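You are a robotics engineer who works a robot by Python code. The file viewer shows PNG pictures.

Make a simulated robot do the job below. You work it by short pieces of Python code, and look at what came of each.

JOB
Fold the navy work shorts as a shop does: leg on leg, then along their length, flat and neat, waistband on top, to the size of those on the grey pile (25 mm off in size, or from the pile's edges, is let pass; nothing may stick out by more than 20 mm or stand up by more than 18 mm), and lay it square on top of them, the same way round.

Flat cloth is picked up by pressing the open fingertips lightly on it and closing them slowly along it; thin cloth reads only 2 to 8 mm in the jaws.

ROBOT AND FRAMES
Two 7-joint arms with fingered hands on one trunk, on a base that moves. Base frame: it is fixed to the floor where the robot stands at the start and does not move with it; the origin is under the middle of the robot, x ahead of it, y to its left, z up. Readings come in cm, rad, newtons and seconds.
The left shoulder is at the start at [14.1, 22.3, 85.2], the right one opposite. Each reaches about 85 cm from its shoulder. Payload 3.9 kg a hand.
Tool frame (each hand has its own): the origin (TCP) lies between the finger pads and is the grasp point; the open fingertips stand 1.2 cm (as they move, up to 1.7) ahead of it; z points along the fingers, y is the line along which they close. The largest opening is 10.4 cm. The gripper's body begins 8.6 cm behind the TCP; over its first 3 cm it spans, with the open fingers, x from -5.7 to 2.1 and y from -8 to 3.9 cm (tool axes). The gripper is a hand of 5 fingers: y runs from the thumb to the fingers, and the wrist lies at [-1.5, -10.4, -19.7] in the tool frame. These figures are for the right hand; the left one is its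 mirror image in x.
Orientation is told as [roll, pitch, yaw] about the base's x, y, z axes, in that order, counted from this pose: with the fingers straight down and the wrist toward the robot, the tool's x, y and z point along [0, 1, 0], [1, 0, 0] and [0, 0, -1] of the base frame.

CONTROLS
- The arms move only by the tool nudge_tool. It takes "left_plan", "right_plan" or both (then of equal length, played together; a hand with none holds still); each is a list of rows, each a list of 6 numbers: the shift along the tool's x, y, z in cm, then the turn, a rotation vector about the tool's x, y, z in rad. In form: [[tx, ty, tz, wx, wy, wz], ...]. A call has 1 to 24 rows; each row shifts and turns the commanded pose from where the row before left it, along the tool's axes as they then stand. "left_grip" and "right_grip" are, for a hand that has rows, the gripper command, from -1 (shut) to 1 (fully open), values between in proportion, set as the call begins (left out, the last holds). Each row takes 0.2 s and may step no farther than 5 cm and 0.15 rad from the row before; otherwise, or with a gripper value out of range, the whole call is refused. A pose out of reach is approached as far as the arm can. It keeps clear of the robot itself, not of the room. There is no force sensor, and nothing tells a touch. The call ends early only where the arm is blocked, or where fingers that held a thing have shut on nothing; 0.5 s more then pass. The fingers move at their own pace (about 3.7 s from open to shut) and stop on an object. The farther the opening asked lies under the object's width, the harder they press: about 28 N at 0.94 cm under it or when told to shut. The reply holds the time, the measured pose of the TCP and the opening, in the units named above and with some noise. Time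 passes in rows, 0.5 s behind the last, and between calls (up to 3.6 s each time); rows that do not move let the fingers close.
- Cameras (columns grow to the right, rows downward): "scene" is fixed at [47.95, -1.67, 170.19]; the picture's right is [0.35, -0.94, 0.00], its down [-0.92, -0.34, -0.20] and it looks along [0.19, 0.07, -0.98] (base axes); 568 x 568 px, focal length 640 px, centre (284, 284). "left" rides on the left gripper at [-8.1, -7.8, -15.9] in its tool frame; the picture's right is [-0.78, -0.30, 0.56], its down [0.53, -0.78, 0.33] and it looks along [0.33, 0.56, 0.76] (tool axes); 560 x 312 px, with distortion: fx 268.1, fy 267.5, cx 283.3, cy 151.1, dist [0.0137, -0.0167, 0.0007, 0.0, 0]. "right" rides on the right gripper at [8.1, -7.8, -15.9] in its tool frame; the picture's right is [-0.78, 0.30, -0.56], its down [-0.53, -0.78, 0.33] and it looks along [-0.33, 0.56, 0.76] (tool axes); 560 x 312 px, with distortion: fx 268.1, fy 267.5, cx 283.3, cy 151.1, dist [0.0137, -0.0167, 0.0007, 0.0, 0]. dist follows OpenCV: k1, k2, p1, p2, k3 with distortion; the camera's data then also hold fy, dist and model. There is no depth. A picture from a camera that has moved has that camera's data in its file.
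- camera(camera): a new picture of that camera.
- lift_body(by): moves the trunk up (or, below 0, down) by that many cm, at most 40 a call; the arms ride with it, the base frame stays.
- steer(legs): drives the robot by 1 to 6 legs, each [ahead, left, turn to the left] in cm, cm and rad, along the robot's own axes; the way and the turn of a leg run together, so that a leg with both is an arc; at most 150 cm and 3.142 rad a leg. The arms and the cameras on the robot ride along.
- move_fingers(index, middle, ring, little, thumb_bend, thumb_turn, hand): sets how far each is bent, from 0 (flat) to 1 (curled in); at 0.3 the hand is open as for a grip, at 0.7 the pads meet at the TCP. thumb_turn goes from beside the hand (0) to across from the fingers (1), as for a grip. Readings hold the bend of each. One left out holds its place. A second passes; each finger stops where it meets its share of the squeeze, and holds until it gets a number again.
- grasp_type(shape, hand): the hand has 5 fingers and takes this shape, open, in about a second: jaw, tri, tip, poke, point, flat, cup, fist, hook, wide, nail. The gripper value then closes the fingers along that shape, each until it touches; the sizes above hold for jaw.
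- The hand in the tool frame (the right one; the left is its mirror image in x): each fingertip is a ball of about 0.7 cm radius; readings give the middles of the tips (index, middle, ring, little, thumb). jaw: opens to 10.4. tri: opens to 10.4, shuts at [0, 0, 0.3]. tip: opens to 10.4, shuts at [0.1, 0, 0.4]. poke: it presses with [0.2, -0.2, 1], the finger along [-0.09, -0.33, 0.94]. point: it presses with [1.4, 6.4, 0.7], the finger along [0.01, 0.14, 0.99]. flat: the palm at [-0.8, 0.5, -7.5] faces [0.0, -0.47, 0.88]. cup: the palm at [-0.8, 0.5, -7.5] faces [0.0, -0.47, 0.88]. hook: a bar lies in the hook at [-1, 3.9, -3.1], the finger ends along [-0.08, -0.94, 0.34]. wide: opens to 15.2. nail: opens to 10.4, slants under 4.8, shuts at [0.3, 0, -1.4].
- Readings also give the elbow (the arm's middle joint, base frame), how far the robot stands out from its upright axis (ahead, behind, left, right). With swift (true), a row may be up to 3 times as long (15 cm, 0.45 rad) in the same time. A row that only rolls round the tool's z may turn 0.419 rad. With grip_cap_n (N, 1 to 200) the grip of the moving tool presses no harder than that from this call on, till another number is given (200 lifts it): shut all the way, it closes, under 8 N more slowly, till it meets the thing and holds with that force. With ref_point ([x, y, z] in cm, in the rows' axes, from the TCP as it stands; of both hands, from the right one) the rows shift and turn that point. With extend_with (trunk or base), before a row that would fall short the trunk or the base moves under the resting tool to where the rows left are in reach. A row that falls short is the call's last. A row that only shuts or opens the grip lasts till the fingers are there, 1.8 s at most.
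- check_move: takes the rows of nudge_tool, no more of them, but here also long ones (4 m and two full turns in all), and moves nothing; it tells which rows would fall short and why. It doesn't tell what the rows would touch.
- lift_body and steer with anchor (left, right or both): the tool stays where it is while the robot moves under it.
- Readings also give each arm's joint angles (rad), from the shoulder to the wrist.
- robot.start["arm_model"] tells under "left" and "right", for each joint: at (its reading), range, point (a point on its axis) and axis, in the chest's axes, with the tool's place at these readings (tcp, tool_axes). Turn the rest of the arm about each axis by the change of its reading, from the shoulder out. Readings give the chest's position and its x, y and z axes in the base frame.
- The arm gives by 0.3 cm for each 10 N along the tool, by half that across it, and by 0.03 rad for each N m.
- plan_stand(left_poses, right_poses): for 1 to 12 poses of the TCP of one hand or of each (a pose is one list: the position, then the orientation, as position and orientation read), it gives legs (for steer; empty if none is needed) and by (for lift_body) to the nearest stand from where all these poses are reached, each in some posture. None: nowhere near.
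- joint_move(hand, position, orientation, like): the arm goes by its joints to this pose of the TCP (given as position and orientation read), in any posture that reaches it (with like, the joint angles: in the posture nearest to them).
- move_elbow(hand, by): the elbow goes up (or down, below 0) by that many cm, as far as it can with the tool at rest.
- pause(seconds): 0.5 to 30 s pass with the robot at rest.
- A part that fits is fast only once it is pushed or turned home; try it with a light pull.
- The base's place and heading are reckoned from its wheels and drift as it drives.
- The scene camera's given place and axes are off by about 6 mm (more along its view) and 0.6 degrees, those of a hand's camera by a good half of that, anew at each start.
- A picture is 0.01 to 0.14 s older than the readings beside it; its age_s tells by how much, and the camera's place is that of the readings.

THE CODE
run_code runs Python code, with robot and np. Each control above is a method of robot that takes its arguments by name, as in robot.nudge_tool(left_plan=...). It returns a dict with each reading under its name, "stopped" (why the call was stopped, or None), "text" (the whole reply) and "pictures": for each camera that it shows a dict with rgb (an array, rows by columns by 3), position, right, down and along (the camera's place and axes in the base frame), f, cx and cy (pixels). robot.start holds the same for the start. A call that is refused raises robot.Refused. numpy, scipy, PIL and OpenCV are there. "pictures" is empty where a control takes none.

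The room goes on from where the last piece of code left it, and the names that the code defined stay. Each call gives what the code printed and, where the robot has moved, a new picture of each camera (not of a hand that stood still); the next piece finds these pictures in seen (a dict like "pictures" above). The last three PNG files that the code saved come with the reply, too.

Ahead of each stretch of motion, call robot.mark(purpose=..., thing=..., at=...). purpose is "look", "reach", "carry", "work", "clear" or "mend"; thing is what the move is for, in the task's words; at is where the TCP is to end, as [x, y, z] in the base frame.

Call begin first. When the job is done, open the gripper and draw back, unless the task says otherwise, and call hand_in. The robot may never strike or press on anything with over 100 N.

Request:
begin()

```text
The code runs in /workdir/runs/start0.
time_s: 0.0
left_position: [56.55, 21.4, 102.08]
left_orientation: [0.0, 0.0, 0.0]
left_gripper_width: 10.36
left_shape: jaw
left_bend: [0.3, 0.3, 0.3, 0.3, 0.3, 0.97]
left_fingertips: [[-0.7, 5.76, 0.22], [1.08, 5.86, 0.41], [2.85, 6.03, 0.02], [4.28, 5.7, -1.85], [0.01, -5.96, 0.26]]
left_joint angles: [2.779, 0.724, -1.353, 1.517, 1.611, -1.838, 0.806]
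left_elbow: [33.3, 42.5, 102.5]
right_position: [45.62, -21.4, 102.14]
right_orientation: [0.0, 0.002, 0.0]
right_gripper_width: 10.36
right_shape: jaw
right_bend: [0.3, 0.3, 0.3, 0.3, 0.3, 0.97]
right_fingertips: [[0.65, 5.79, 0.3], [-1.13, 5.94, 0.43], [-2.85, 5.87, 0.07], [-4.31, 5.77, -1.87], [-0.08, -5.83, 0.22]]
right_joint angles: [2.829, 0.831, -1.182, 1.803, -1.363, 2.014, -2.105]
right_elbow: [30.4, -45.2, 102.1]
trunk travel left (down, up): [-1.8, 37.3]
robot x, y, heading: [-0.23, -0.19, -0.004]
stands out: [64.0, 46.0, 50.0, 53.0]
chest position: [10.92, -0.01, 86.96]
chest axes: [[0.8815, 0.0, -0.4722], [0.0, 1.0, 0.0001], [0.4722, -0.0001, 0.8815]]
at 0 s; pictures: scene, right, left
```

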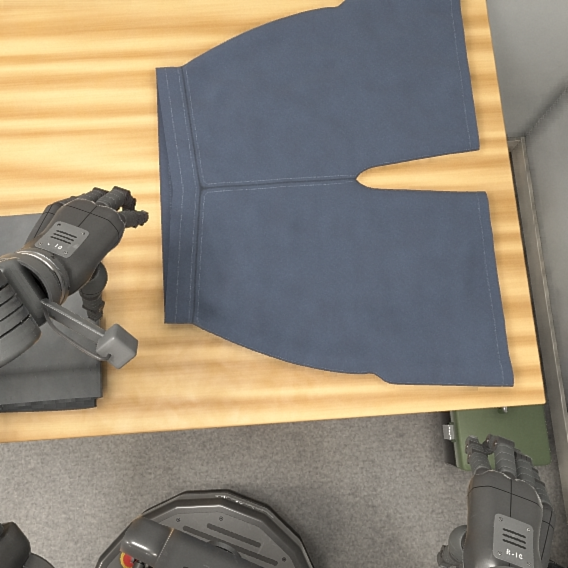

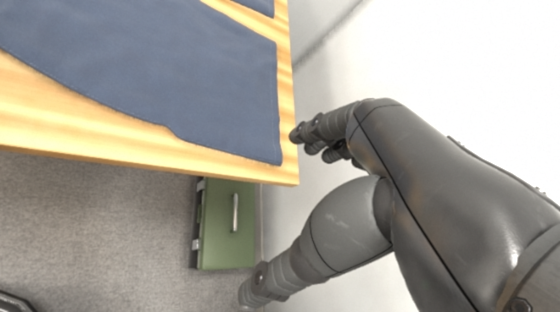

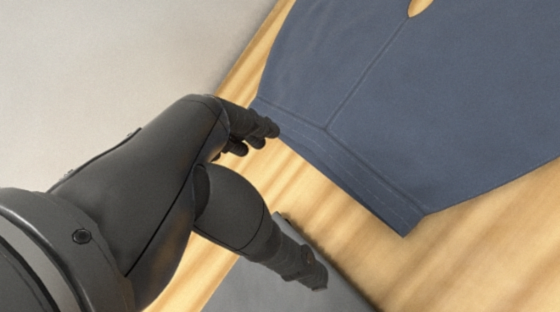

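```python
import numpy as np, cv2, json
from PIL import Image
S=robot.start
print(S.keys())
for k,p in S['pictures'].items():
    print(k,{a:(b if a!='rgb' else b.shape) for a,b in p.items()})
print(json.dumps(S['arm_model'],default=lambda x:np.array(x).tolist()))
for k,p in S['pictures'].items():
    im=Image.fromarray(p['rgb']); im=im.resize((im.width*2,im.height*2),Image.LANCZOS); im.save(f'start_{k}.png')
print([a for a in dir(robot) if not a.startswith('_')])
```

```text
dict_keys(['stopped', 'text', 'time_s', 'left_position', 'left_orientation', 'left_gripper_width', 'left_shape', 'left_bend', 'left_fingertips', 'left_joint angles', 'left_elbow', 'right_position', 'right_orientation', 'right_gripper_width', 'right_shape', 'right_bend', 'right_fingertips', 'right_joint angles', 'right_elbow', 'trunk travel left (down, up)', 'robot x, y, heading', 'stands out', 'chest position', 'chest axes', 'pictures', 'arm_model'])
scene {'position': array([ 47.95,  -1.67, 170.19]), 'right': array([ 0.3453, -0.9385,  0.    ]), 'down': array([-0.9191, -0.3381, -0.2021]), 'along': array([ 0.1897,  0.0698, -0.9794]), 'f': 639.7, 'cx': 284.0, 'cy': 284.0, 'age_s': 0.049, 'rgb': (568, 568, 3)}
right {'position': array([ 37.88, -13.26, 117.98]), 'right': array([ 0.2977, -0.7761,  0.5558]), 'down': array([-0.7778, -0.5348, -0.3302]), 'along': array([ 0.5535, -0.3341, -0.7629]), 'f': 268.1, 'cx': 283.3, 'cy': 151.1, 'fy': 267.5, 'dist': array([ 0.0137, -0.0167,  0.0007,  0.    ,  0.    ]), 'model': 'radial', 'age_s': 0.051, 'rgb': (312, 560, 3)}
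left {'position': array([ 48.64,  13.3 , 117.85]), 'right': array([-0.296 , -0.7771, -0.5554]), 'down': array([-0.7781,  0.5335, -0.3317]), 'along': array([ 0.5541,  0.3339, -0.7625]), 'f': 268.1, 'cx': 283.3, 'cy': 151.1, 'fy': 267.5, 'dist': array([ 0.0137, -0.0167,  0.0007,  0.    ,  0.    ]), 'model': 'radial', 'age_s': 0.027, 'rgb': (312, 560, 3)}
{"left": {"at": [2.77839, 0.72361, -1.35315, 1.51687, 1.61129, -1.83748, 0.80564], "range": [[-1.15192, 2.96706], [-0.40143, 2.56563], [-2.56563, 2.56563], [0.03491, 2.51327], [-2.86234, 2.86234], [-2.00713, 2.00713], [-3.00197, 3.00197]], "point": [[3.68, 15.36, -0.05], [3.68, 22.31, -0.05], [6.27, 28.82, 6.85], [12.37, 42.54, 24.29], [13.27, 37.22, 32.57], [14.08, 22.93, 47.33], [19.08, 22.93, 45.04]], "axis": [[0.0, -1.0, 0.0001], [-0.936, 0.0001, 0.3519], [-0.2637, -0.6622, -0.7014], [0.9643, -0.1619, -0.2097], [-0.0395, 0.6949, -0.718], [-0.3008, -0.6935, -0.6547], [-0.9088, 0.0003, 0.4173]], "slides": [false, false, false, false, false, false, false], "tcp": [32.64, 21.42, 34.93], "tool_axes": [[-0.0002, 1.0, -0.0011], [0.8802, 0.0007, 0.4746], [0.4746, -0.0009, -0.8802]]}, "right": {"at": [2.8297, 0.83078, -1.18229, 1.80293, -1.36275, 2.01359, -2.10539], "range": [[-1.15192, 2.96706], [-0.40143, 2.56563], [-2.56563, 2.56563], [0.03491, 2.51327], [-2.86234, 2.86234], [-2.00713, 2.00713], [-3.00197, 3.00197]], "point": [[3.68, -15.35, -0.04], [3.68, -22.3, -0.04], [5.69, -29.56, 6.27], [10.07, -45.24, 22.54], [8.5, -38.87, 29.93], [4.46, -22.89, 42.22], [9.45, -22.89, 39.92]], "axis": [[0.0, -1.0, 0.0001], [0.9529, -0.0001, -0.3034], [0.2046, -0.7384, 0.6426], [-0.9667, -0.2553, 0.0143], [-0.1964, 0.7772, 0.5978], [-0.3599, 0.51, -0.7813], [0.9083, 0.0, -0.4184]], "slides": [false, false, false, false, false, false, false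], "tcp": [23.0, -21.39, 29.79], "tool_axes": [[0.0002, 1.0, 0.0005], [0.8807, -0.0005, 0.4736], [0.4736, 0.0003, -0.8807]]}}
['Refused', 'start']
at 0 s; pictures: start_scene.png, start_right.png, start_left.png
```

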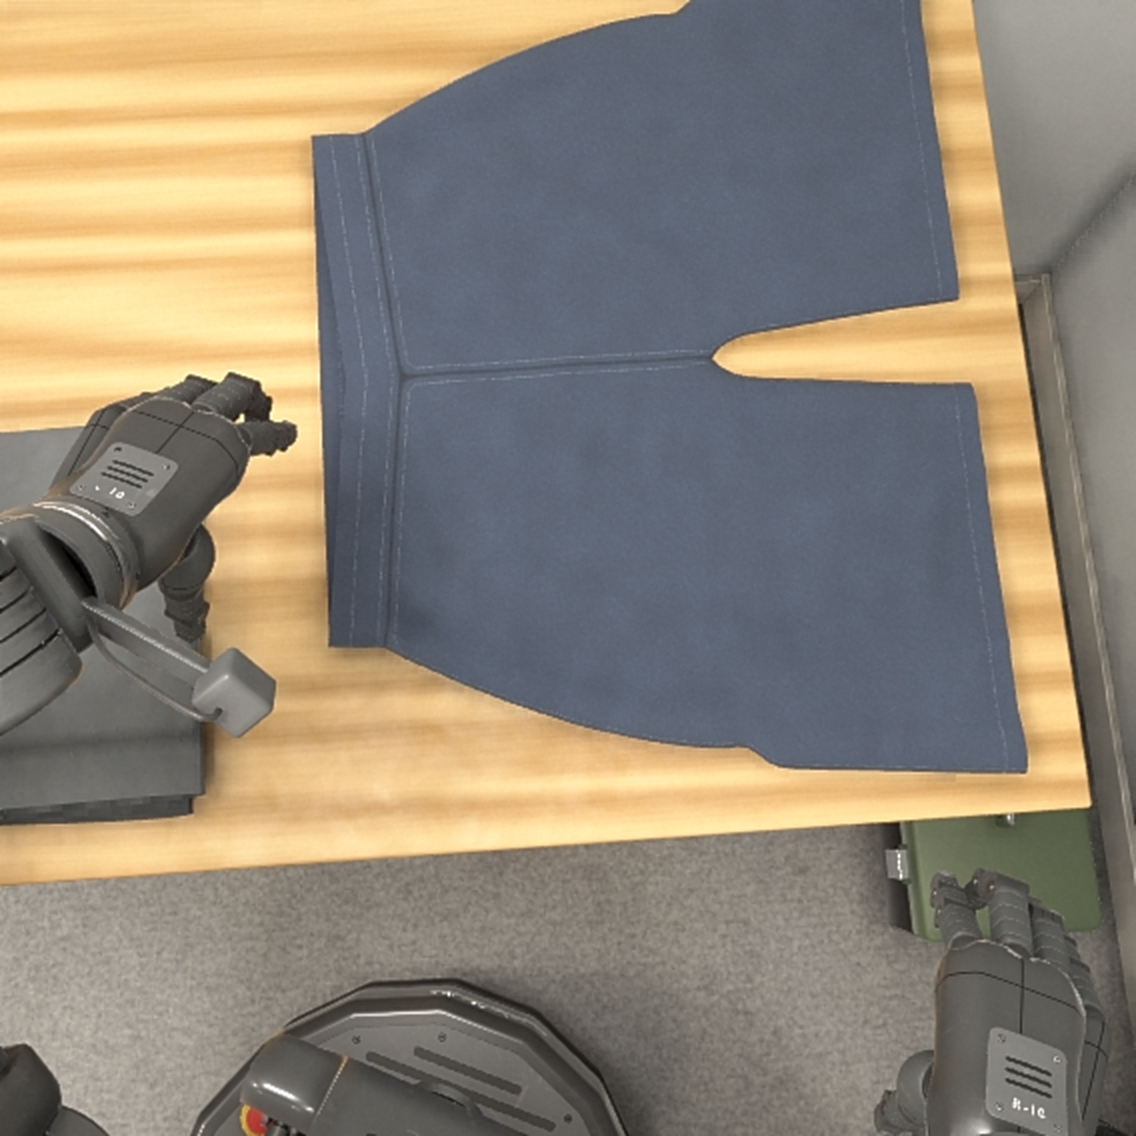

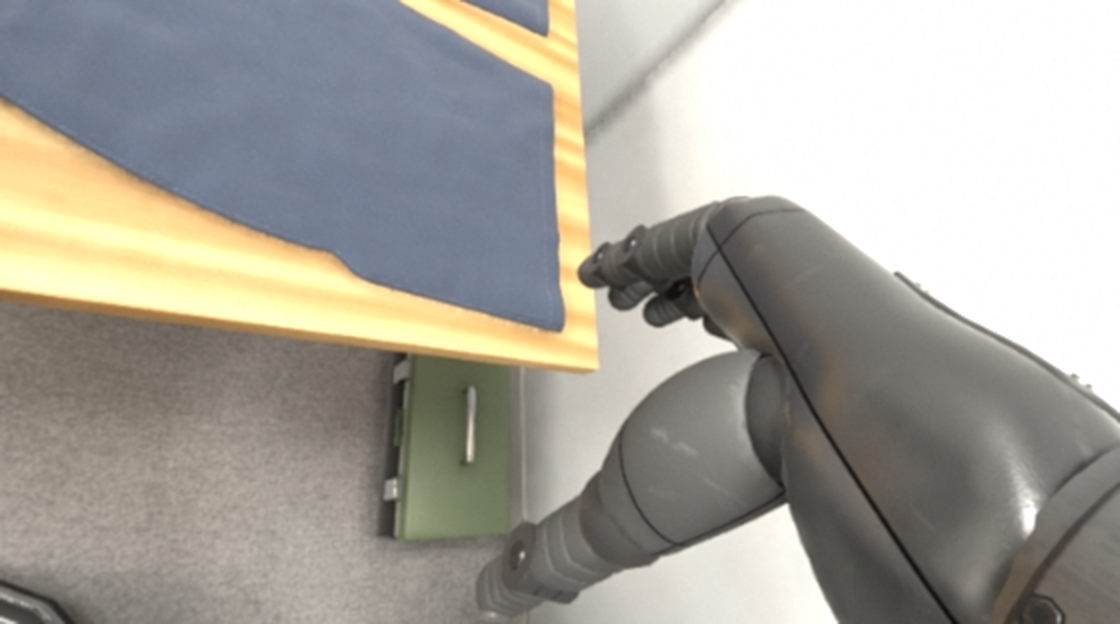

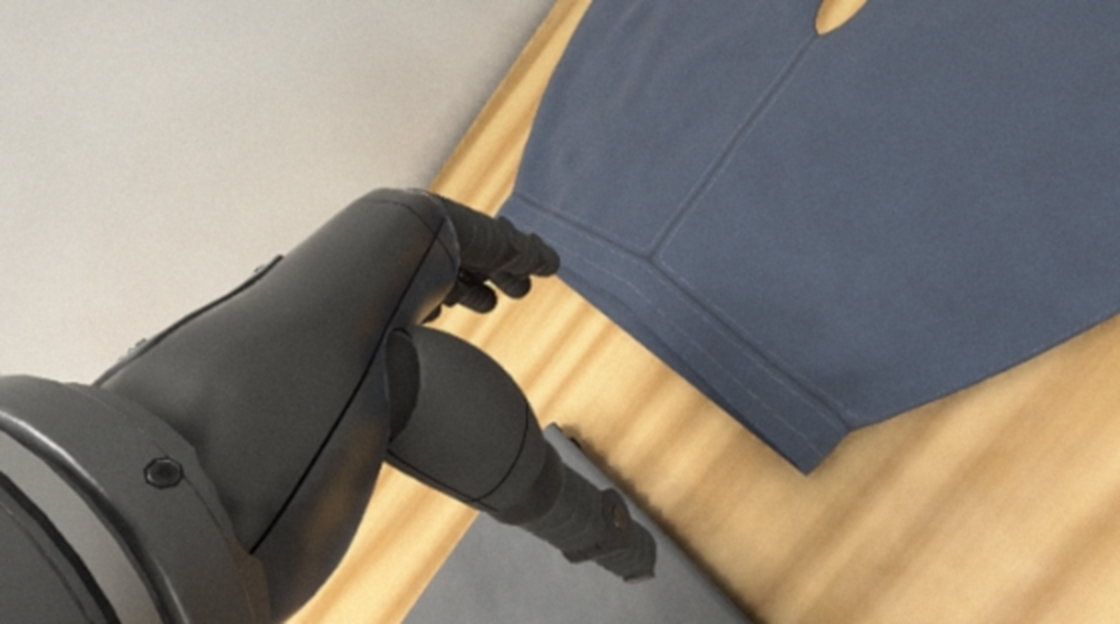

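```python
def ray(p,u,v):
    if 'dist' in p:
        K=np.array([[p['f'],0,p['cx']],[0,p['fy'],p['cy']],[0,0,1]])
        x,y=cv2.undistortPoints(np.array([[[u,v]]],float),K,np.array(p['dist']))[0,0]
    else:
        x=(u-p['cx'])/p['f'];y=(v-p['cy'])/p['f']
    d=x*np.array(p['right'])+y*np.array(p['down'])+np.array(p['along'])
    return np.array(p['position'],float),d/np.linalg.norm(d)
def onz(p,u,v,z):
    o,d=ray(p,u,v);return o+d*(z-o[2])/d[2]
def tri(*obs):
    A=np.zeros((3,3));b=np.zeros(3);R=[]
    for p,u,v in obs:
        o,d=ray(p,u,v);M=np.eye(3)-np.outer(d,d);A+=M;b+=M@o;R.append((o,M))
    X=np.linalg.solve(A,b);return X,[np.linalg.norm(M@(X-o)) for o,M in R]
def proj(p,X):
    X=np.atleast_2d(X)-np.array(p['position'])
    z=X@np.array(p['along']);x=X@np.array(p['right'])/z;y=X@np.array(p['down'])/z
    if 'dist' in p:
        k1,k2,p1,p2,k3=p['dist'];r2=x*x+y*y;r2c=np.minimum(r2,2.5);s=1+k1*r2c+k2*r2c*r2c
        x,y=x*s+2*p1*x*y+p2*(r2+2*x*x),y*s+p1*(r2+2*y*y)+2*p2*x*y
        return np.stack([p['cx']+p['f']*x,p['cy']+p['fy']*y],-1),z
    return np.stack([p['cx']+p['f']*x,p['cy']+p['f']*y],-1),z
P0=S['pictures'];np.set_printoptions(precision=2,suppress=True)
for n,a,c,b in [('waist near',(329,646),'left',(807,475)),('crotch',(712,358),'left',(818,35)),('seam',(404,376),'left',(652,259)),('wb near',(387,648),'left',(850,430)),('wb far',(364,133),'left',(514,193)),('hem near',(1027,772),'right',(562,330)),('table',(1091,806),'right',(598,368)),('in near',(972,383),'right',(552,86)),('in far',(958,298),'right',(547,35)),('notch',(749,746),'right',(335,254))]:
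    print(n,tri((P0['scene'],a[0]/2,a[1]/2),(P0[c],b[0]/2,b[1]/2)))
```

```text
waist near (array([54.15, 18.38, 81.75]), [np.float64(0.041696045993660905), np.float64(0.04169604599365718)])
crotch (array([84.13,  0.22, 79.99]), [np.float64(0.01876713418616584), np.float64(0.018767134186183053)])
seam (array([74.86, 21.1 , 79.98]), [np.float64(0.12006774805827163), np.float64(0.12006774805827565)])
wb near (array([55.65, 14.93, 79.89]), [np.float64(0.14211939274905788), np.float64(0.14211939274905674)])
wb far (array([92.02, 31.1 , 80.44]), [np.float64(0.1815215179796849), np.float64(0.18152151797967117)])
hem near (array([ 62.89, -30.53,  79.55]), [np.float64(0.11675360451611513), np.float64(0.11675360451611955)])
table (array([ 62.29, -35.86,  78.46]), [np.float64(0.21578366577802863), np.float64(0.21578366577804842)])
in near (array([ 89.21, -18.85,  79.43]), [np.float64(0.20955086738343182), np.float64(0.2095508673834215)])
in far (array([ 95.03, -15.64,  79.99]), [np.float64(0.016181091319724377), np.float64(0.016181091319720012)])
notch (array([ 57.92, -11.47,  78.78]), [np.float64(0.19020444023689073), np.float64(0.1902044402368997)])
at 0 s; pictures: none, as the robot has not moved
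```

```python
TH=np.radians(22.5)
def TF(th): 
    return np.array([np.cos(th),np.sin(th)]),np.array([-np.sin(th),np.cos(th)])
def ortho(p,z,ar=(30,125),br=(-70,60),s=8,th=None,grid=10):
    ea,eb=TF(TH if th is None else th)
    a=np.arange(ar[1],ar[0],-1/s)-0.5/s;b=np.arange(br[1],br[0],-1/s)-0.5/s
    B,A=np.meshgrid(b,a)
    X=np.stack([A*ea[0]+B*eb[0],A*ea[1]+B*eb[1],np.full_like(A,z)],-1).reshape(-1,3)
    uv,zz=proj(p,X);uv[zz<1]=-10
    uv=uv.reshape(A.shape+(2,)).astype(np.float32)-0.5
    im=cv2.remap(p['rgb'],uv[...,0],uv[...,1],cv2.INTER_CUBIC)
    if grid:
        ov=im.copy()
        for g in range(int(np.ceil(ar[0]/grid))*grid,int(ar[1])+1,grid):
            y=int(round((ar[1]-g)*s));cv2.line(ov,(0,y),(im.shape[1],y),(255,0,0),1);cv2.putText(im,str(g),(2,y-2),0,0.45,(0,255,0),1);cv2.putText(ov,str(g),(2,y-2),0,0.45,(0,255,0),1)
        for g in range(int(np.ceil(br[0]/grid))*grid,int(br[1])+1,grid):
            x=int(round((br[1]-g)*s));cv2.line(ov,(x,0),(x,im.shape[0]),(255,0,0),1);cv2.putText(im,str(g),(x+2,12),0,0.45,(0,255,0),1);cv2.putText(ov,str(g),(x+2,12),0,0.45,(0,255,0),1)
        im=cv2.addWeighted(im,0.65,ov,0.35,0)
    return im
def save(im,n): Image.fromarray(im).save(n)
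for u,v in [(0,885),(1091,806),(972,0)]:
    print(onz(P0['scene'],u/2,v/2,79.3))
for k in P0: save(ortho(P0[k],79.6),f'o_{k}.png')
```

```text
[31.06 33.88 79.3 ]
[ 62.24 -35.34  79.3 ]
[120.16  -9.48  79.3 ]
at 0 s; pictures: o_scene.png, o_right.png, o_left.png
```

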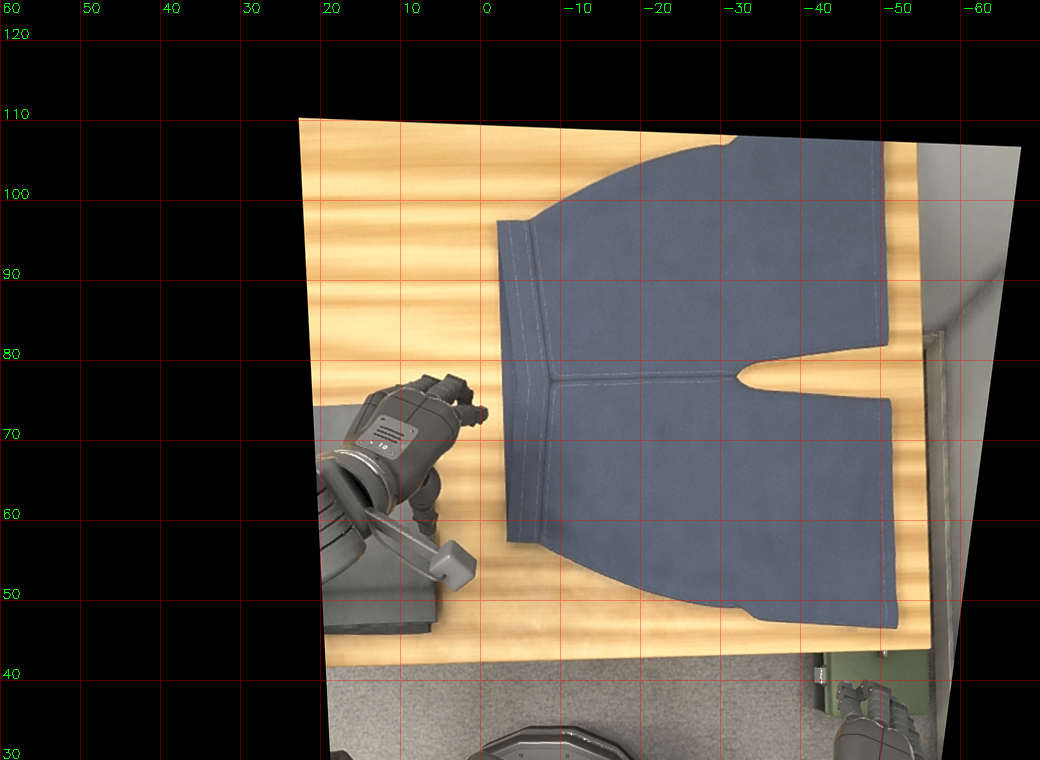

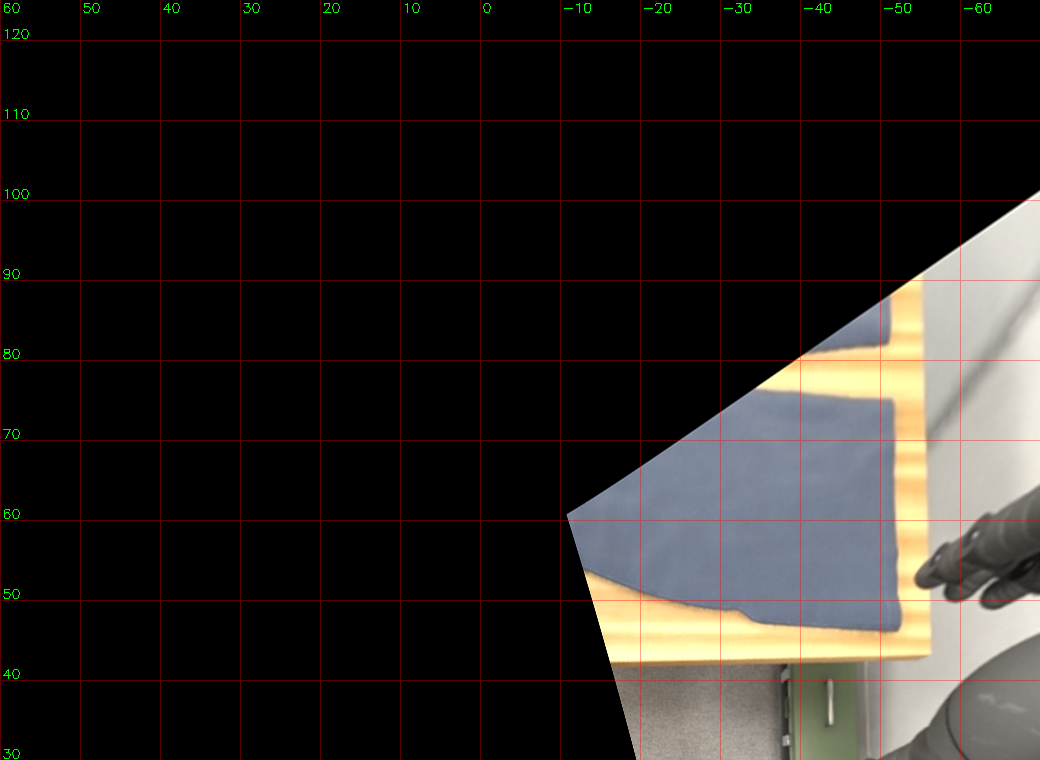

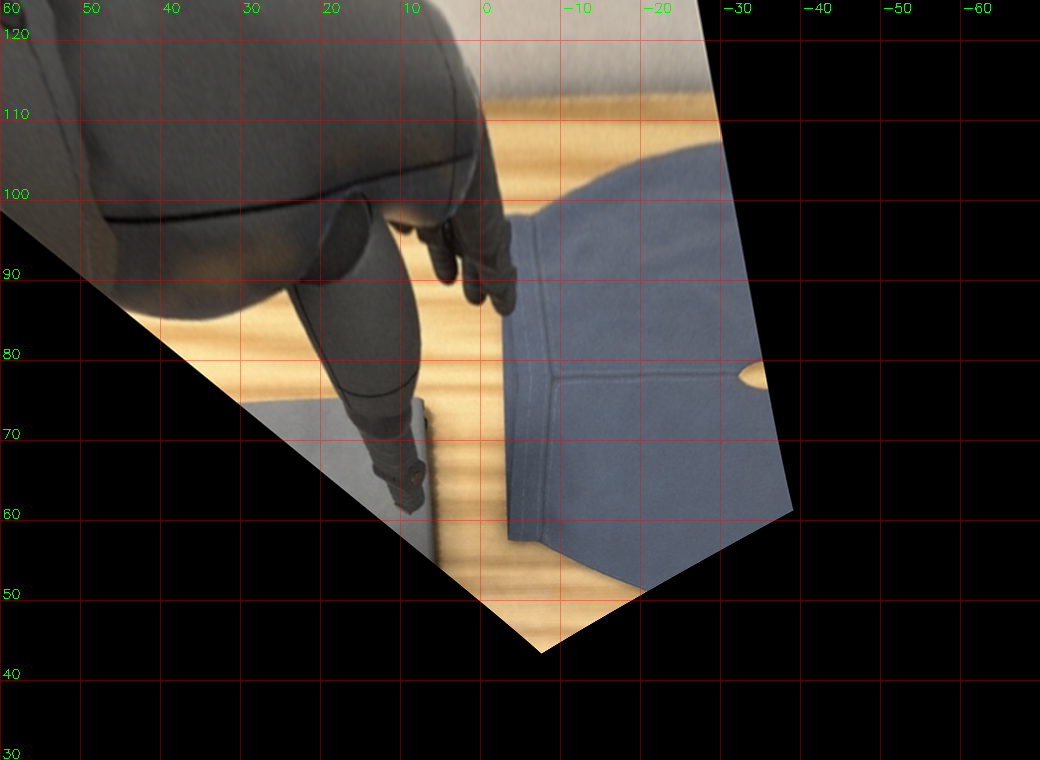

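```python
TH=np.radians(24.15)
def crop(p,x0,y0,x1,y1,k,n,gain=1.0):
    im=p['rgb'][y0:y1,x0:x1]
    im=cv2.resize(im,None,fx=k,fy=k,interpolation=cv2.INTER_CUBIC)
    im=np.clip(im.astype(float)*gain,0,255).astype(np.uint8)
    save(im,n)
def avg(cam,n=6):
    ps=[robot.camera(camera=cam)['pictures'][cam] for i in range(n)]
    p=dict(ps[-1]);p['rgb']=np.mean([q['rgb'].astype(float) for q in ps],0).round().astype(np.uint8)
    for k in ['position','right','down','along']: p[k]=np.mean([q[k] for q in ps],0)
    return p
sc0=avg('scene');l0=avg('left');r0=avg('right')
crop(sc0,0,190,200,450,4,'c1.png',1.4)
crop(l0,180,180,420,312,4,'c2.png',1.5)
save(ortho(sc0,79.6),'o_scene.png')
```

```text
at 0 s; pictures: c1.png, c2.png, o_scene.png
```

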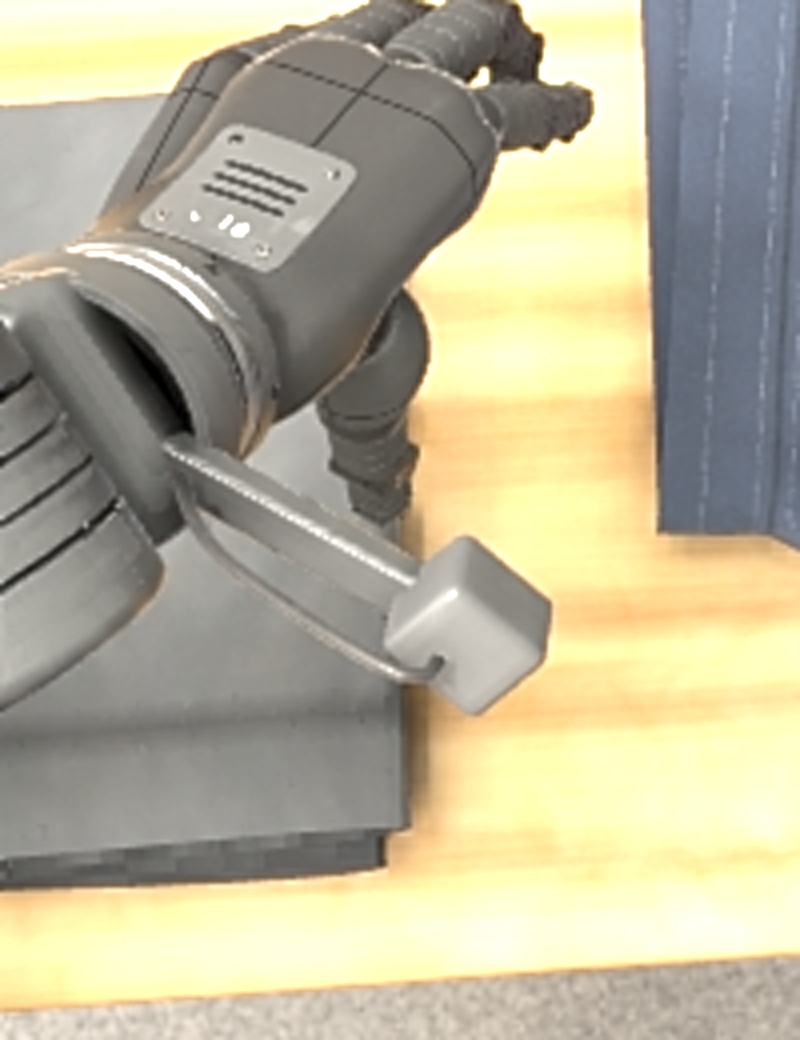

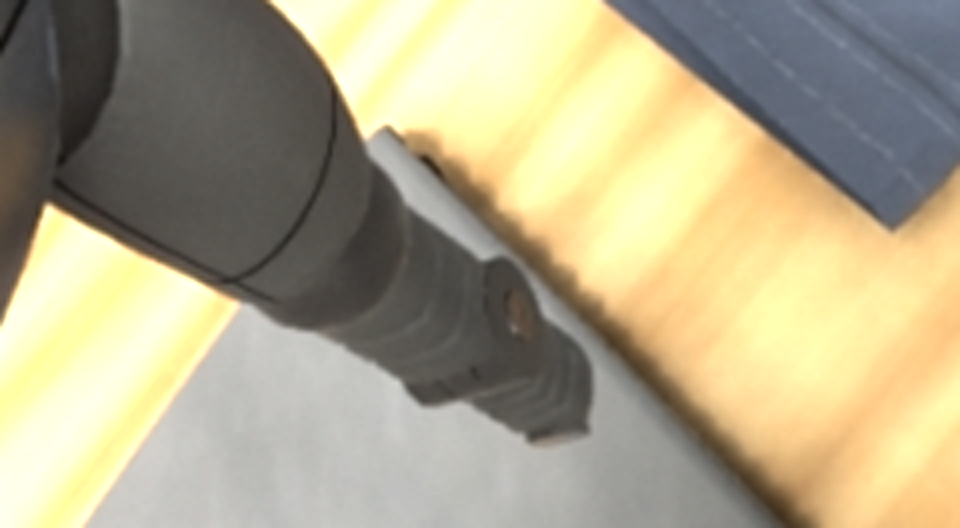

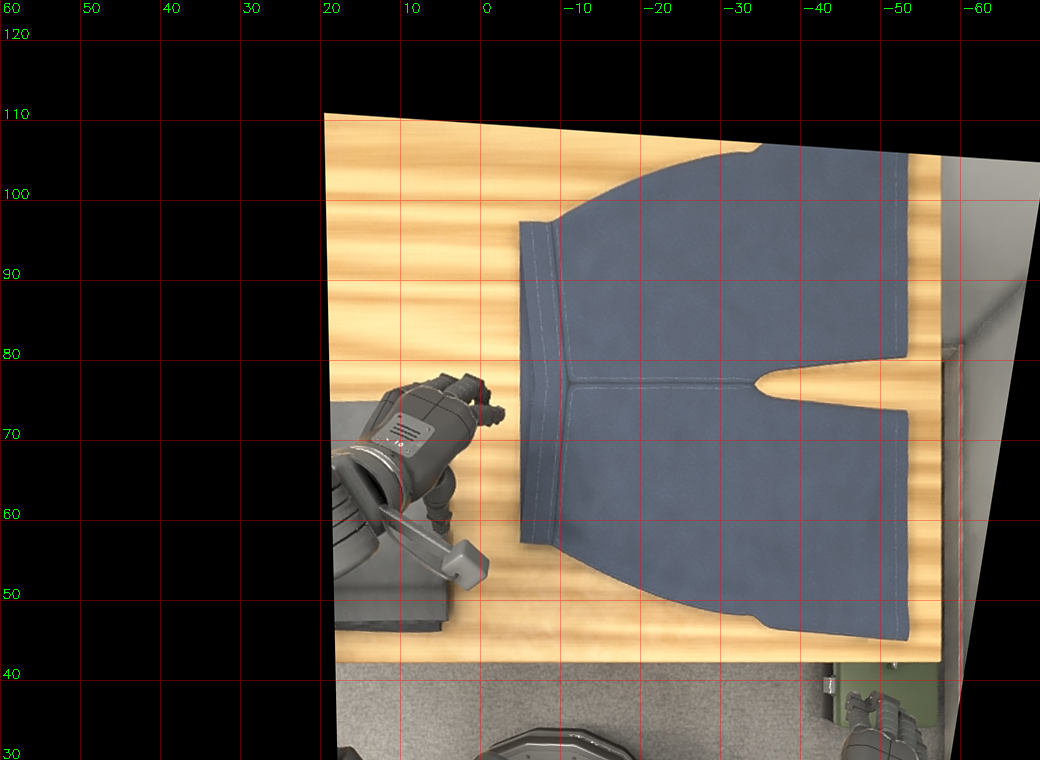

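```python
from scipy.spatial.transform import Rotation as Ro, Slerp
R0=np.array([[0,1,0],[1,0,0],[0,0,-1.]]).T
RT=Ro.from_euler('z',TH).as_matrix()
def W(a,b,z): return RT@np.array([a,b,z],float)
def Tb(X): return RT.T@np.array(X,float)
def Rm(rpy): return Ro.from_euler('xyz',rpy).as_matrix()@R0
def rpy(R): return Ro.from_matrix(R@R0.T).as_euler('xyz')
def RR(yaw=0,pitch=0,roll=0): # degrees, table frame
    return Rm([np.radians(roll),np.radians(pitch),np.radians(yaw)+TH])
def PP(a,b,z,yaw=0,pitch=0,roll=0): return [float(x) for x in list(W(a,b,z))+list(rpy(RR(yaw,pitch,roll)))]
def show(r):
    print({k:v for k,v in r.items() if k not in('pictures','text')})
for n,(u,v,z) in dict(corner=(525,138,0),wall=(560,460,0),base=(222,490,25),base0=(222,490,15),boxL=(445,412,15),boxN=(448,465,15),boxR=(550,465,15)).items():
    print(n,Tb(onz(sc0,u,v,z)))
for pit in (0,-15,-30):
    r=robot.plan_stand(left_poses=[PP(95,-8,80.5,0,pit),PP(59,-8,82,0,-40)],right_poses=[PP(107,-50,80.5,0,pit),PP(47,-50,82,0,-40)])
    print(pit,r['text'])
```

```text
corner [115.77 -95.03   0.  ]
wall [ 27.14 -91.15   0.  ]
base [28.3  -6.61 25.  ]
base0 [27.28 -5.61 15.  ]
boxL [ 41.37 -59.41  15.  ]
boxN [ 29.23 -58.66  15.  ]
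boxR [ 27.59 -82.47  15.  ]
0 legs: [[45.0, -7.5, 0.0], [0.0, 0.0, 0.524]]
by: 30.0
-15 legs: [[45.0, -7.5, 0.0], [0.0, 0.0, 0.524]]
by: 30.0
-30 legs: [[45.0, -7.5, 0.0], [0.0, 0.0, 0.524]]
by: 30.0
at 0 s; pictures: scene
```

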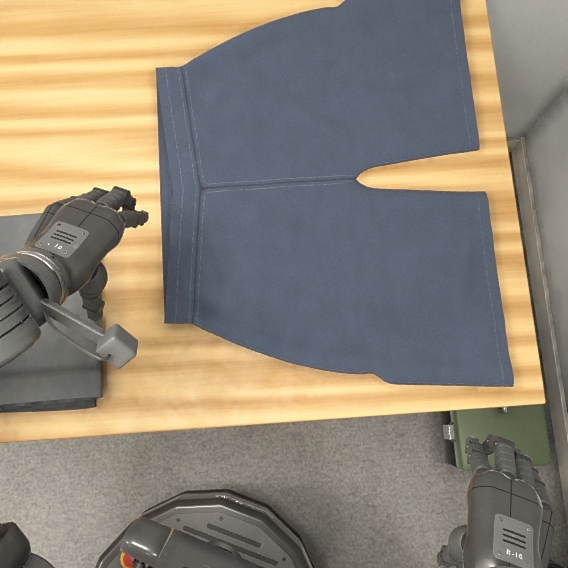

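```python
last=dict(S)
def cur(h,r=None):
    r=r or last
    return np.array(r[h+'_position'],float),Rm(r[h+'_orientation'])
def rowto(p0,Ra,p1,Rb):
    return [float(x) for x in list(Ra.T@(np.array(p1)-p0))+list(Ro.from_matrix(Ra.T@Rb).as_rotvec())]
p,R=cur('left')
for pit in (0,-20):
  for x in (75,80,85,90,95):
    r=robot.check_move(left_plan=[rowto(p,R,[x,21.4,80.5],Rm([0,np.radians(pit),0]))])
    print(pit,x,r['text'])
for x in (70,80,85,90,100):
    print(x,robot.plan_stand(left_poses=[[x,21.4,80.5,0,0,0]],right_poses=[[x,-21.4,80.5,0,0,0]])['text'])
```

```text
0 75 every row is in reach
left fingertips at the last pose, as now bent (base frame): [[80.7, 20.8, 80.3], [80.8, 22.5, 80.2], [80.9, 24.2, 80.6], [80.6, 25.7, 82.5], [69.0, 21.4, 80.4]]
0 80 every row is in reach
left fingertips at the last pose, as now bent (base frame): [[85.7, 20.8, 80.3], [85.8, 22.5, 80.2], [85.9, 24.2, 80.6], [85.6, 25.7, 82.5], [74.0, 21.4, 80.4]]
0 85 every row is in reach
left fingertips at the last pose, as now bent (base frame): [[90.7, 20.8, 80.3], [90.8, 22.5, 80.2], [90.9, 24.2, 80.6], [90.6, 25.7, 82.5], [79.0, 21.4, 80.4]]
0 90 left hand would fall short: row 1 (row 1: the arm is stretched; short by 5.8 cm and 0.0 rad; no clear posture reaches the last pose from here; it does with the base 10.0 cm ahead and 0.0 to the left; it does with the tool turned by [0.0, -0.524, 0.0] rad about the base axes; with extend_with the robot looks for a place from which the rows are in reach)
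left fingertips at the last pose, as now bent (base frame): [[95.7, 20.8, 80.3], [95.8, 22.5, 80.2], [95.9, 24.2, 80.6], [95.6, 25.7, 82.5], [84.0, 21.4, 80.4]]
0 95 left hand would fall short: row 1 (row 1: the arm is stretched; short by 12.3 cm and 0.0 rad; no clear posture reaches the last pose from here; it does with the base 20.0 cm ahead and 0.0 to the left; with extend_with the robot looks for a place from which the rows are in reach)
left fingertips at the last pose, as now bent (base frame): [[100.7, 20.8, 80.3], [100.8, 22.5, 80.2], [100.9, 24.2, 80.6], [100.6, 25.7, 82.5], [89.0, 21.4, 80.4]]
-20 75 every row is in reach
left fingertips at the last pose, as now bent (base frame): [[80.4, 20.8, 82.3], [80.6, 22.5, 82.3], [80.5, 24.2, 82.7], [79.6, 25.7, 84.3], [69.4, 21.4, 78.4]]
-20 80 every row is in reach
left fingertips at the last pose, as now bent (base frame): [[85.4, 20.8, 82.3], [85.6, 22.5, 82.3], [85.5, 24.2, 82.7], [84.6, 25.7, 84.4], [74.4, 21.4, 78.4]]
-20 85 every row is in reach
left fingertips at the last pose, as now bent (base frame): [[90.4, 20.8, 82.3], [90.6, 22.5, 82.3], [90.5, 24.2, 82.7], [89.6, 25.7, 84.4], [79.4, 21.4, 78.4]]
-20 90 every row is in reach
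left fingertips at the last pose, as now bent (base frame): [[95.4, 20.8, 82.3], [95.6, 22.5, 82.3], [95.5, 24.2, 82.7], [94.6, 25.7, 84.4], [84.4, 21.4, 78.4]]
-20 95 left hand would fall short: row 1 (row 1: the arm is stretched; short by 2.9 cm and 0.017 rad; no clear posture reaches the last pose from here; it does with the base 10.0 cm ahead and 0.0 to the left; with extend_with the robot looks for a place from which the rows are in reach)
left fingertips at the last pose, as now bent (base frame): [[100.4, 20.8, 82.3], [100.6, 22.5, 82.3], [100.5, 24.2, 82.7], [99.6, 25.7, 84.4], [89.4, 21.4, 78.4]]
70 legs: []
by: 0.0
80 legs: [[7.5, 0.0, 0.0]]
by: 0.0
85 legs: [[15.0, 0.0, 0.0]]
by: 0.0
90 legs: [[22.5, -15.0, 0.0]]
by: 0.0
100 legs: [[37.5, -7.5, 0.0]]
by: 20.0
at 0 s; pictures: scene
```

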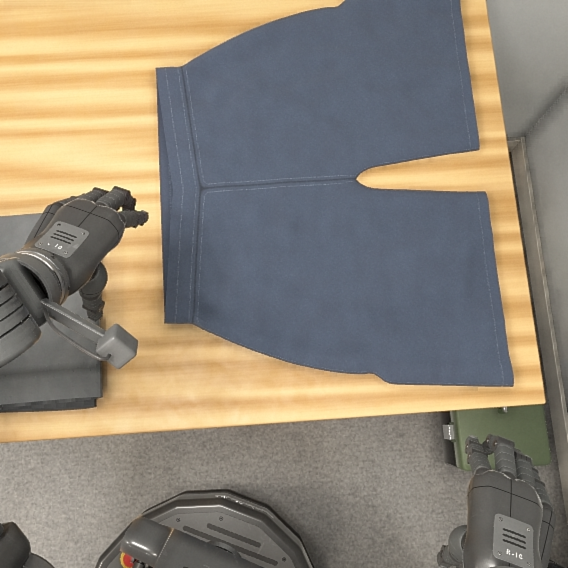

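```python
def stand(r):
    if not r.get('legs'): return r['text']
    x=np.array([-0.23,-0.19]);h=-0.004
    for l in r['legs']:
        x=x+np.array([[np.cos(h),-np.sin(h)],[np.sin(h),np.cos(h)]])@np.array(l[:2]);h+=l[2]
    t=Tb([x[0],x[1],0]);return 'a %.1f b %.1f head %.0f by %s'%(t[0],t[1],np.degrees(h-TH),r['by'])
for z in (80.5,):
  for a in (80,85,90,95,100,105,110,115,120,130):
    for b in (-25,10):
        r=robot.plan_stand(left_poses=[PP(a,b+21,z)],right_poses=[PP(a,b-21,z)])
        print(z,a,b,stand(r))
```

```text
80.5 80 -25 a 13.4 b -6.3 head -9 by 0.0
80.5 80 10 a 16.5 b 0.6 head -9 by 0.0
80.5 85 -25 a 17.1 b -16.2 head -9 by 0.0
80.5 85 10 a 16.5 b 0.6 head -9 by 0.0
80.5 90 -25 a 27.0 b -12.5 head -9 by 10.0
80.5 90 10 a 19.6 b 7.4 head 6 by 0.0
80.5 95 -25 a 27.7 b -29.2 head 6 by 10.0
80.5 95 10 a 26.4 b 4.3 head 6 by 10.0
80.5 100 -25 a 43.8 b -11.8 head 6 by 30.0
80.5 100 10 a 43.2 b 4.9 head 6 by 30.0
80.5 105 -25 a 43.8 b -11.8 head 6 by 30.0
80.5 105 10 a 43.2 b 4.9 head -9 by 30.0
80.5 110 -25 legs: None
by: None
80.5 110 10 legs: None
by: None
80.5 115 -25 legs: None
by: None
80.5 115 10 legs: None
by: None
80.5 120 -25 legs: None
by: None
80.5 120 10 legs: None
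by: None
80.5 130 -25 legs: None
by: None
80.5 130 10 legs: None
by: None
at 0 s; pictures: scene
```

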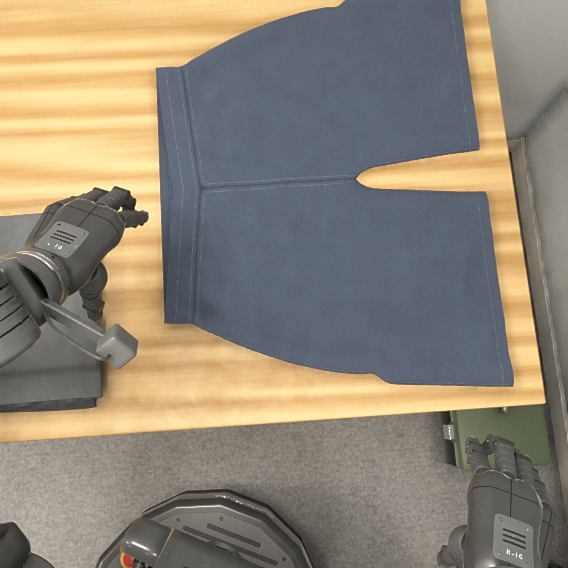

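```python
crop(sc0,60,400,568,568,3,'c1.png',1.5)
pts=np.array([(195,1130),(215,1090),(265,1037),(360,987),(450,979),(550,1022),(610,1090),(630,1136)])/2
for z in (5,10,15,20,25,30,35):
    X=np.array([onz(sc0,u,v,z) for u,v in pts]);print(z,np.linalg.norm(X[:,:2]-[-.23,-.19],axis=1))
crop(r0,170,150,310,290,6,'c2.png',1.5)
```

```text
5 [28.66 28.56 27.74 27.08 27.13 26.98 27.03 26.97]
10 [27.77 27.92 27.54 27.42 27.73 27.58 27.39 27.13]
15 [26.95 27.36 27.4  27.78 28.32 28.18 27.78 27.34]
20 [26.22 26.88 27.33 28.18 28.93 28.79 28.2  27.59]
25 [25.59 26.49 27.33 28.6  29.53 29.41 28.64 27.88]
30 [25.06 26.2  27.39 29.05 30.14 30.03 29.11 28.21]
35 [24.64 25.99 27.51 29.53 30.75 30.65 29.6  28.58]
at 0 s; pictures: c1.png, c2.png
```

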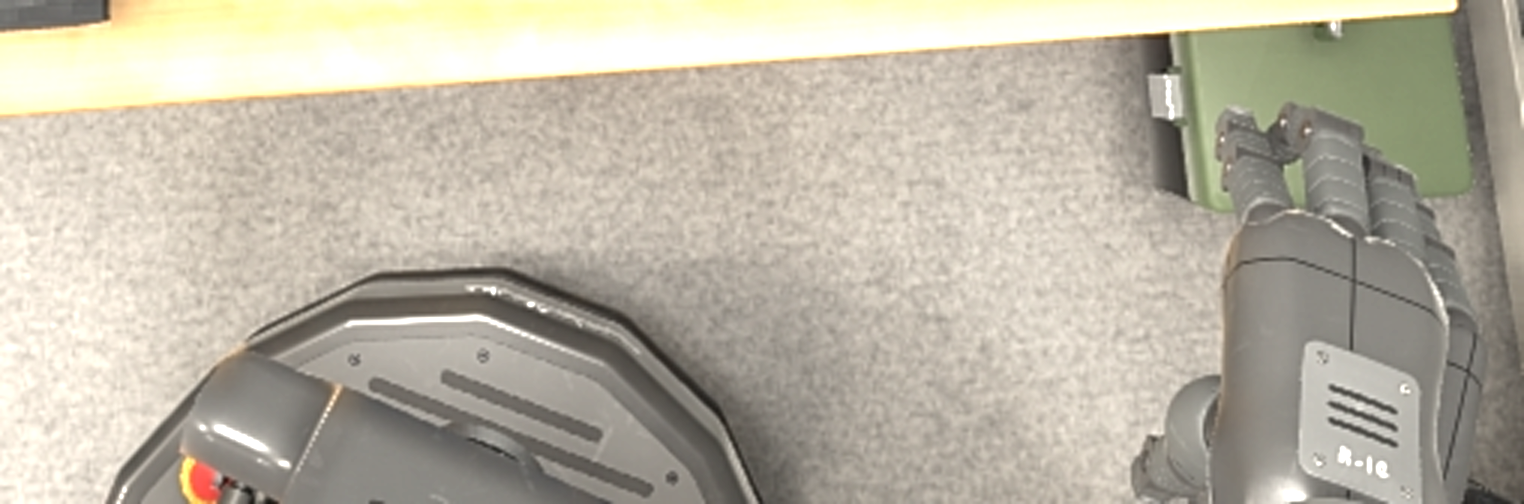

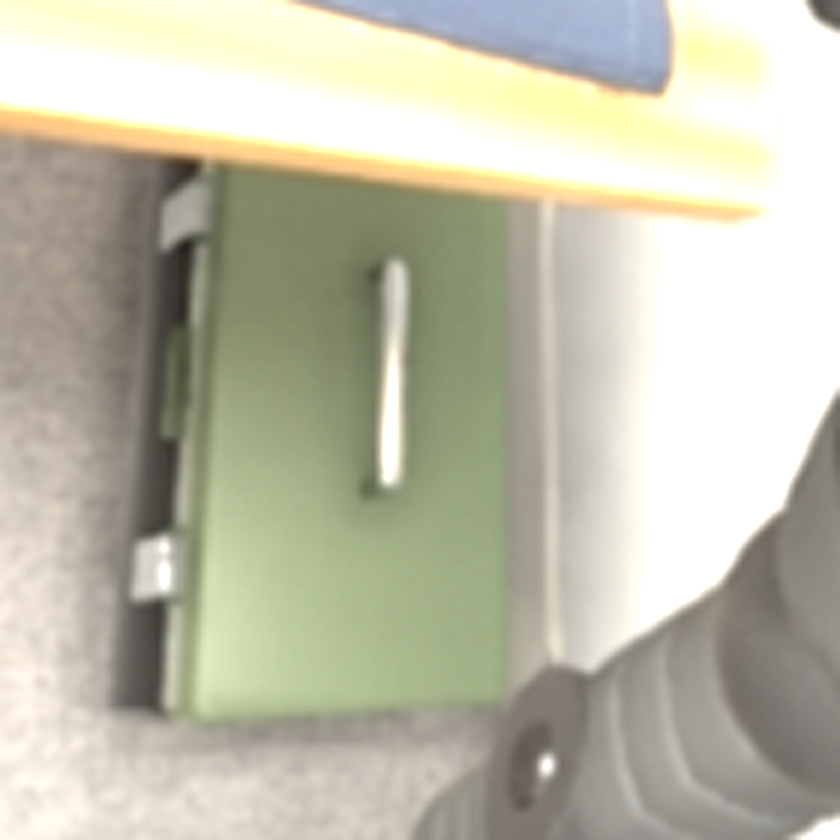

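```python
def upd(r,verbose=True):
    global last
    last=r
    if verbose:
        for h in ('left','right'):
            p,R=cur(h);e=rpy(RT.T@R)
            print(h,'abz',Tb(p),'roll/pitch/yaw',np.degrees(e),'w',r[h+'_gripper_width'],'q',r[h+'_joint angles'],'elbow',Tb(r[h+'_elbow']))
        x=r['robot x, y, heading'];print('t',r['time_s'],'base',Tb([x[0],x[1],0])[:2],round(np.degrees(x[2]-TH),1),'chest',Tb(r['chest position']),r['chest axes'][2],'travel',r['trunk travel left (down, up)'],'out',r['stands out'],'stopped',r['stopped'])
    return r
robot.mark(purpose='reach',thing='navy work shorts',at=[56.5,21.4,130])
r=upd(robot.lift_body(by=28))
print(r['text'])
```

```text
left abz [ 60.43  -3.66 130.01] roll/pitch/yaw [ -0.11   0.   -24.15] w 10.36 q [1.895, 0.496, -0.935, 1.21, 1.1, -1.862, 0.543] elbow [ 42.22  21.07 127.9 ]
right abz [ 32.96 -38.25 130.01] roll/pitch/yaw [ -0.11  -0.11 -24.26] w 10.36 q [2.066, 0.75, -1.138, 1.653, -1.689, 1.883, -2.288] elbow [  4.37 -49.41 130.3 ]
t 4.1 base [-0.29 -0.08] -24.4 chest [ -1.67   0.72 118.35] [0.0348, -0.0003, 0.9994] travel [-29.8, 9.3] out [64.0, 37.0, 44.0, 51.0] stopped None
time_s: 4.1
left_position: [56.64, 21.38, 130.01]
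left_orientation: [-0.002, 0.0, 0.0]
left_gripper_width: 10.36
left_shape: jaw
left_bend: [0.3, 0.3, 0.3, 0.3, 0.3, 0.97]
left_fingertips: [[-0.7, 5.76, 0.22], [1.08, 5.86, 0.41], [2.85, 6.03, 0.02], [4.28, 5.7, -1.85], [0.01, -5.96, 0.26]]
left_joint angles: [1.895, 0.496, -0.935, 1.21, 1.1, -1.862, 0.543]
left_elbow: [29.9, 36.5, 127.9]
right_position: [45.73, -21.42, 130.01]
right_orientation: [-0.002, -0.002, -0.002]
right_gripper_width: 10.36
right_shape: jaw
right_bend: [0.3, 0.3, 0.3, 0.3, 0.3, 0.97]
right_fingertips: [[0.65, 5.79, 0.3], [-1.13, 5.94, 0.43], [-2.85, 5.87, 0.07], [-4.31, 5.77, -1.87], [-0.08, -5.83, 0.22]]
right_joint angles: [2.066, 0.75, -1.138, 1.653, -1.689, 1.883, -2.288]
right_elbow: [24.2, -43.3, 130.3]
trunk travel left (down, up): [-29.8, 9.3]
robot x, y, heading: [-0.23, -0.19, -0.004]
stands out: [64.0, 37.0, 44.0, 51.0]
chest position: [-1.82, -0.03, 118.35]
chest axes: [[0.9994, 0.0, -0.0348], [0.0, 1.0, 0.0003], [0.0348, -0.0003, 0.9994]]
at 4 s; pictures: scene, right, left
```

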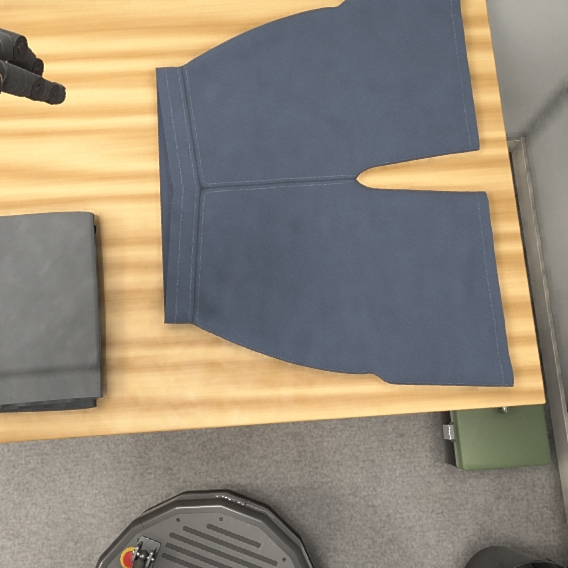

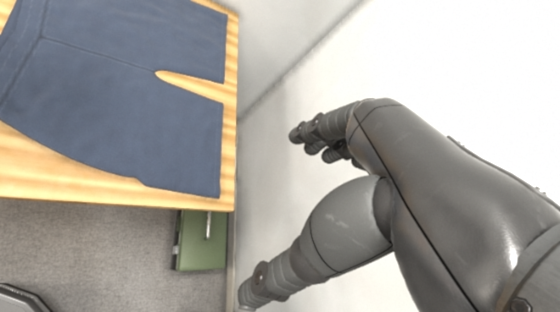

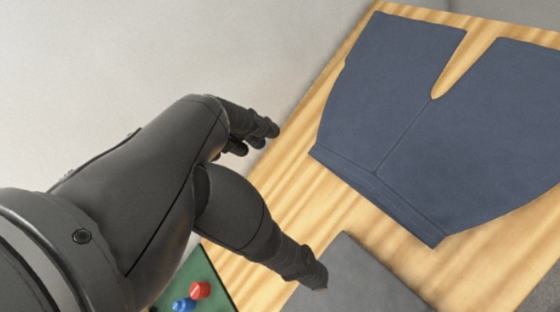

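```python
sc1=avg('scene');l1=avg('left');r1=avg('right')
crop(sc1,0,190,130,430,5,'c1.png',1.5)
save(ortho(l1,79.6,ar=(30,125),br=(-70,80),s=7),'o_left.png')
CAM={'left':dict(pos=[-8.1,-7.8,-15.9],right=[-0.78,-0.30,0.56],down=[0.53,-0.78,0.33],along=[0.33,0.56,0.76]),'right':dict(pos=[8.1,-7.8,-15.9],right=[-0.78,0.30,-0.56],down=[-0.53,-0.78,0.33],along=[-0.33,0.56,0.76])}
def simcam(h,p,R):
    c=CAM[h];d=dict(P0[h]);d['position']=p+R@np.array(c['pos'])
    for k in('right','down','along'): d[k]=R@np.array(c[k])
    return d
def box(a0,a1,b0,b1,z,n=12):
    t=np.linspace(0,1,n)[:,None];c=np.array([W(a0,b0,z),W(a1,b0,z),W(a1,b1,z),W(a0,b1,z),W(a0,b0,z)])
    return np.vstack([c[i]*(1-t)+c[i+1]*t for i in range(4)])
ims=[]
for (a,b,hd) in [(0,0,0),(0,-12,0),(0,-24,0),(-5,-5,-10),(0,0,15),(10,-24,0)]:
    Rz=Ro.from_euler('z',np.radians(hd)+TH).as_matrix()
    c=simcam('left',W(a,b,0)+Rz@np.array([56.8,21.6,130]),Rz@R0)
    im=l1['rgb'].copy();uv,_=proj(c,box(46,74,4,35,84));cv2.polylines(im,[uv.astype(np.int32)],True,(255,0,0),2);cv2.putText(im,str((a,b,hd)),(5,20),0,0.6,(0,0,0),2);ims.append(im)
save(np.vstack([np.hstack(ims[i:i+2]) for i in (0,2,4)]),'sim.png')
```

```text
at 4 s; pictures: c1.png, o_left.png, sim.png
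```

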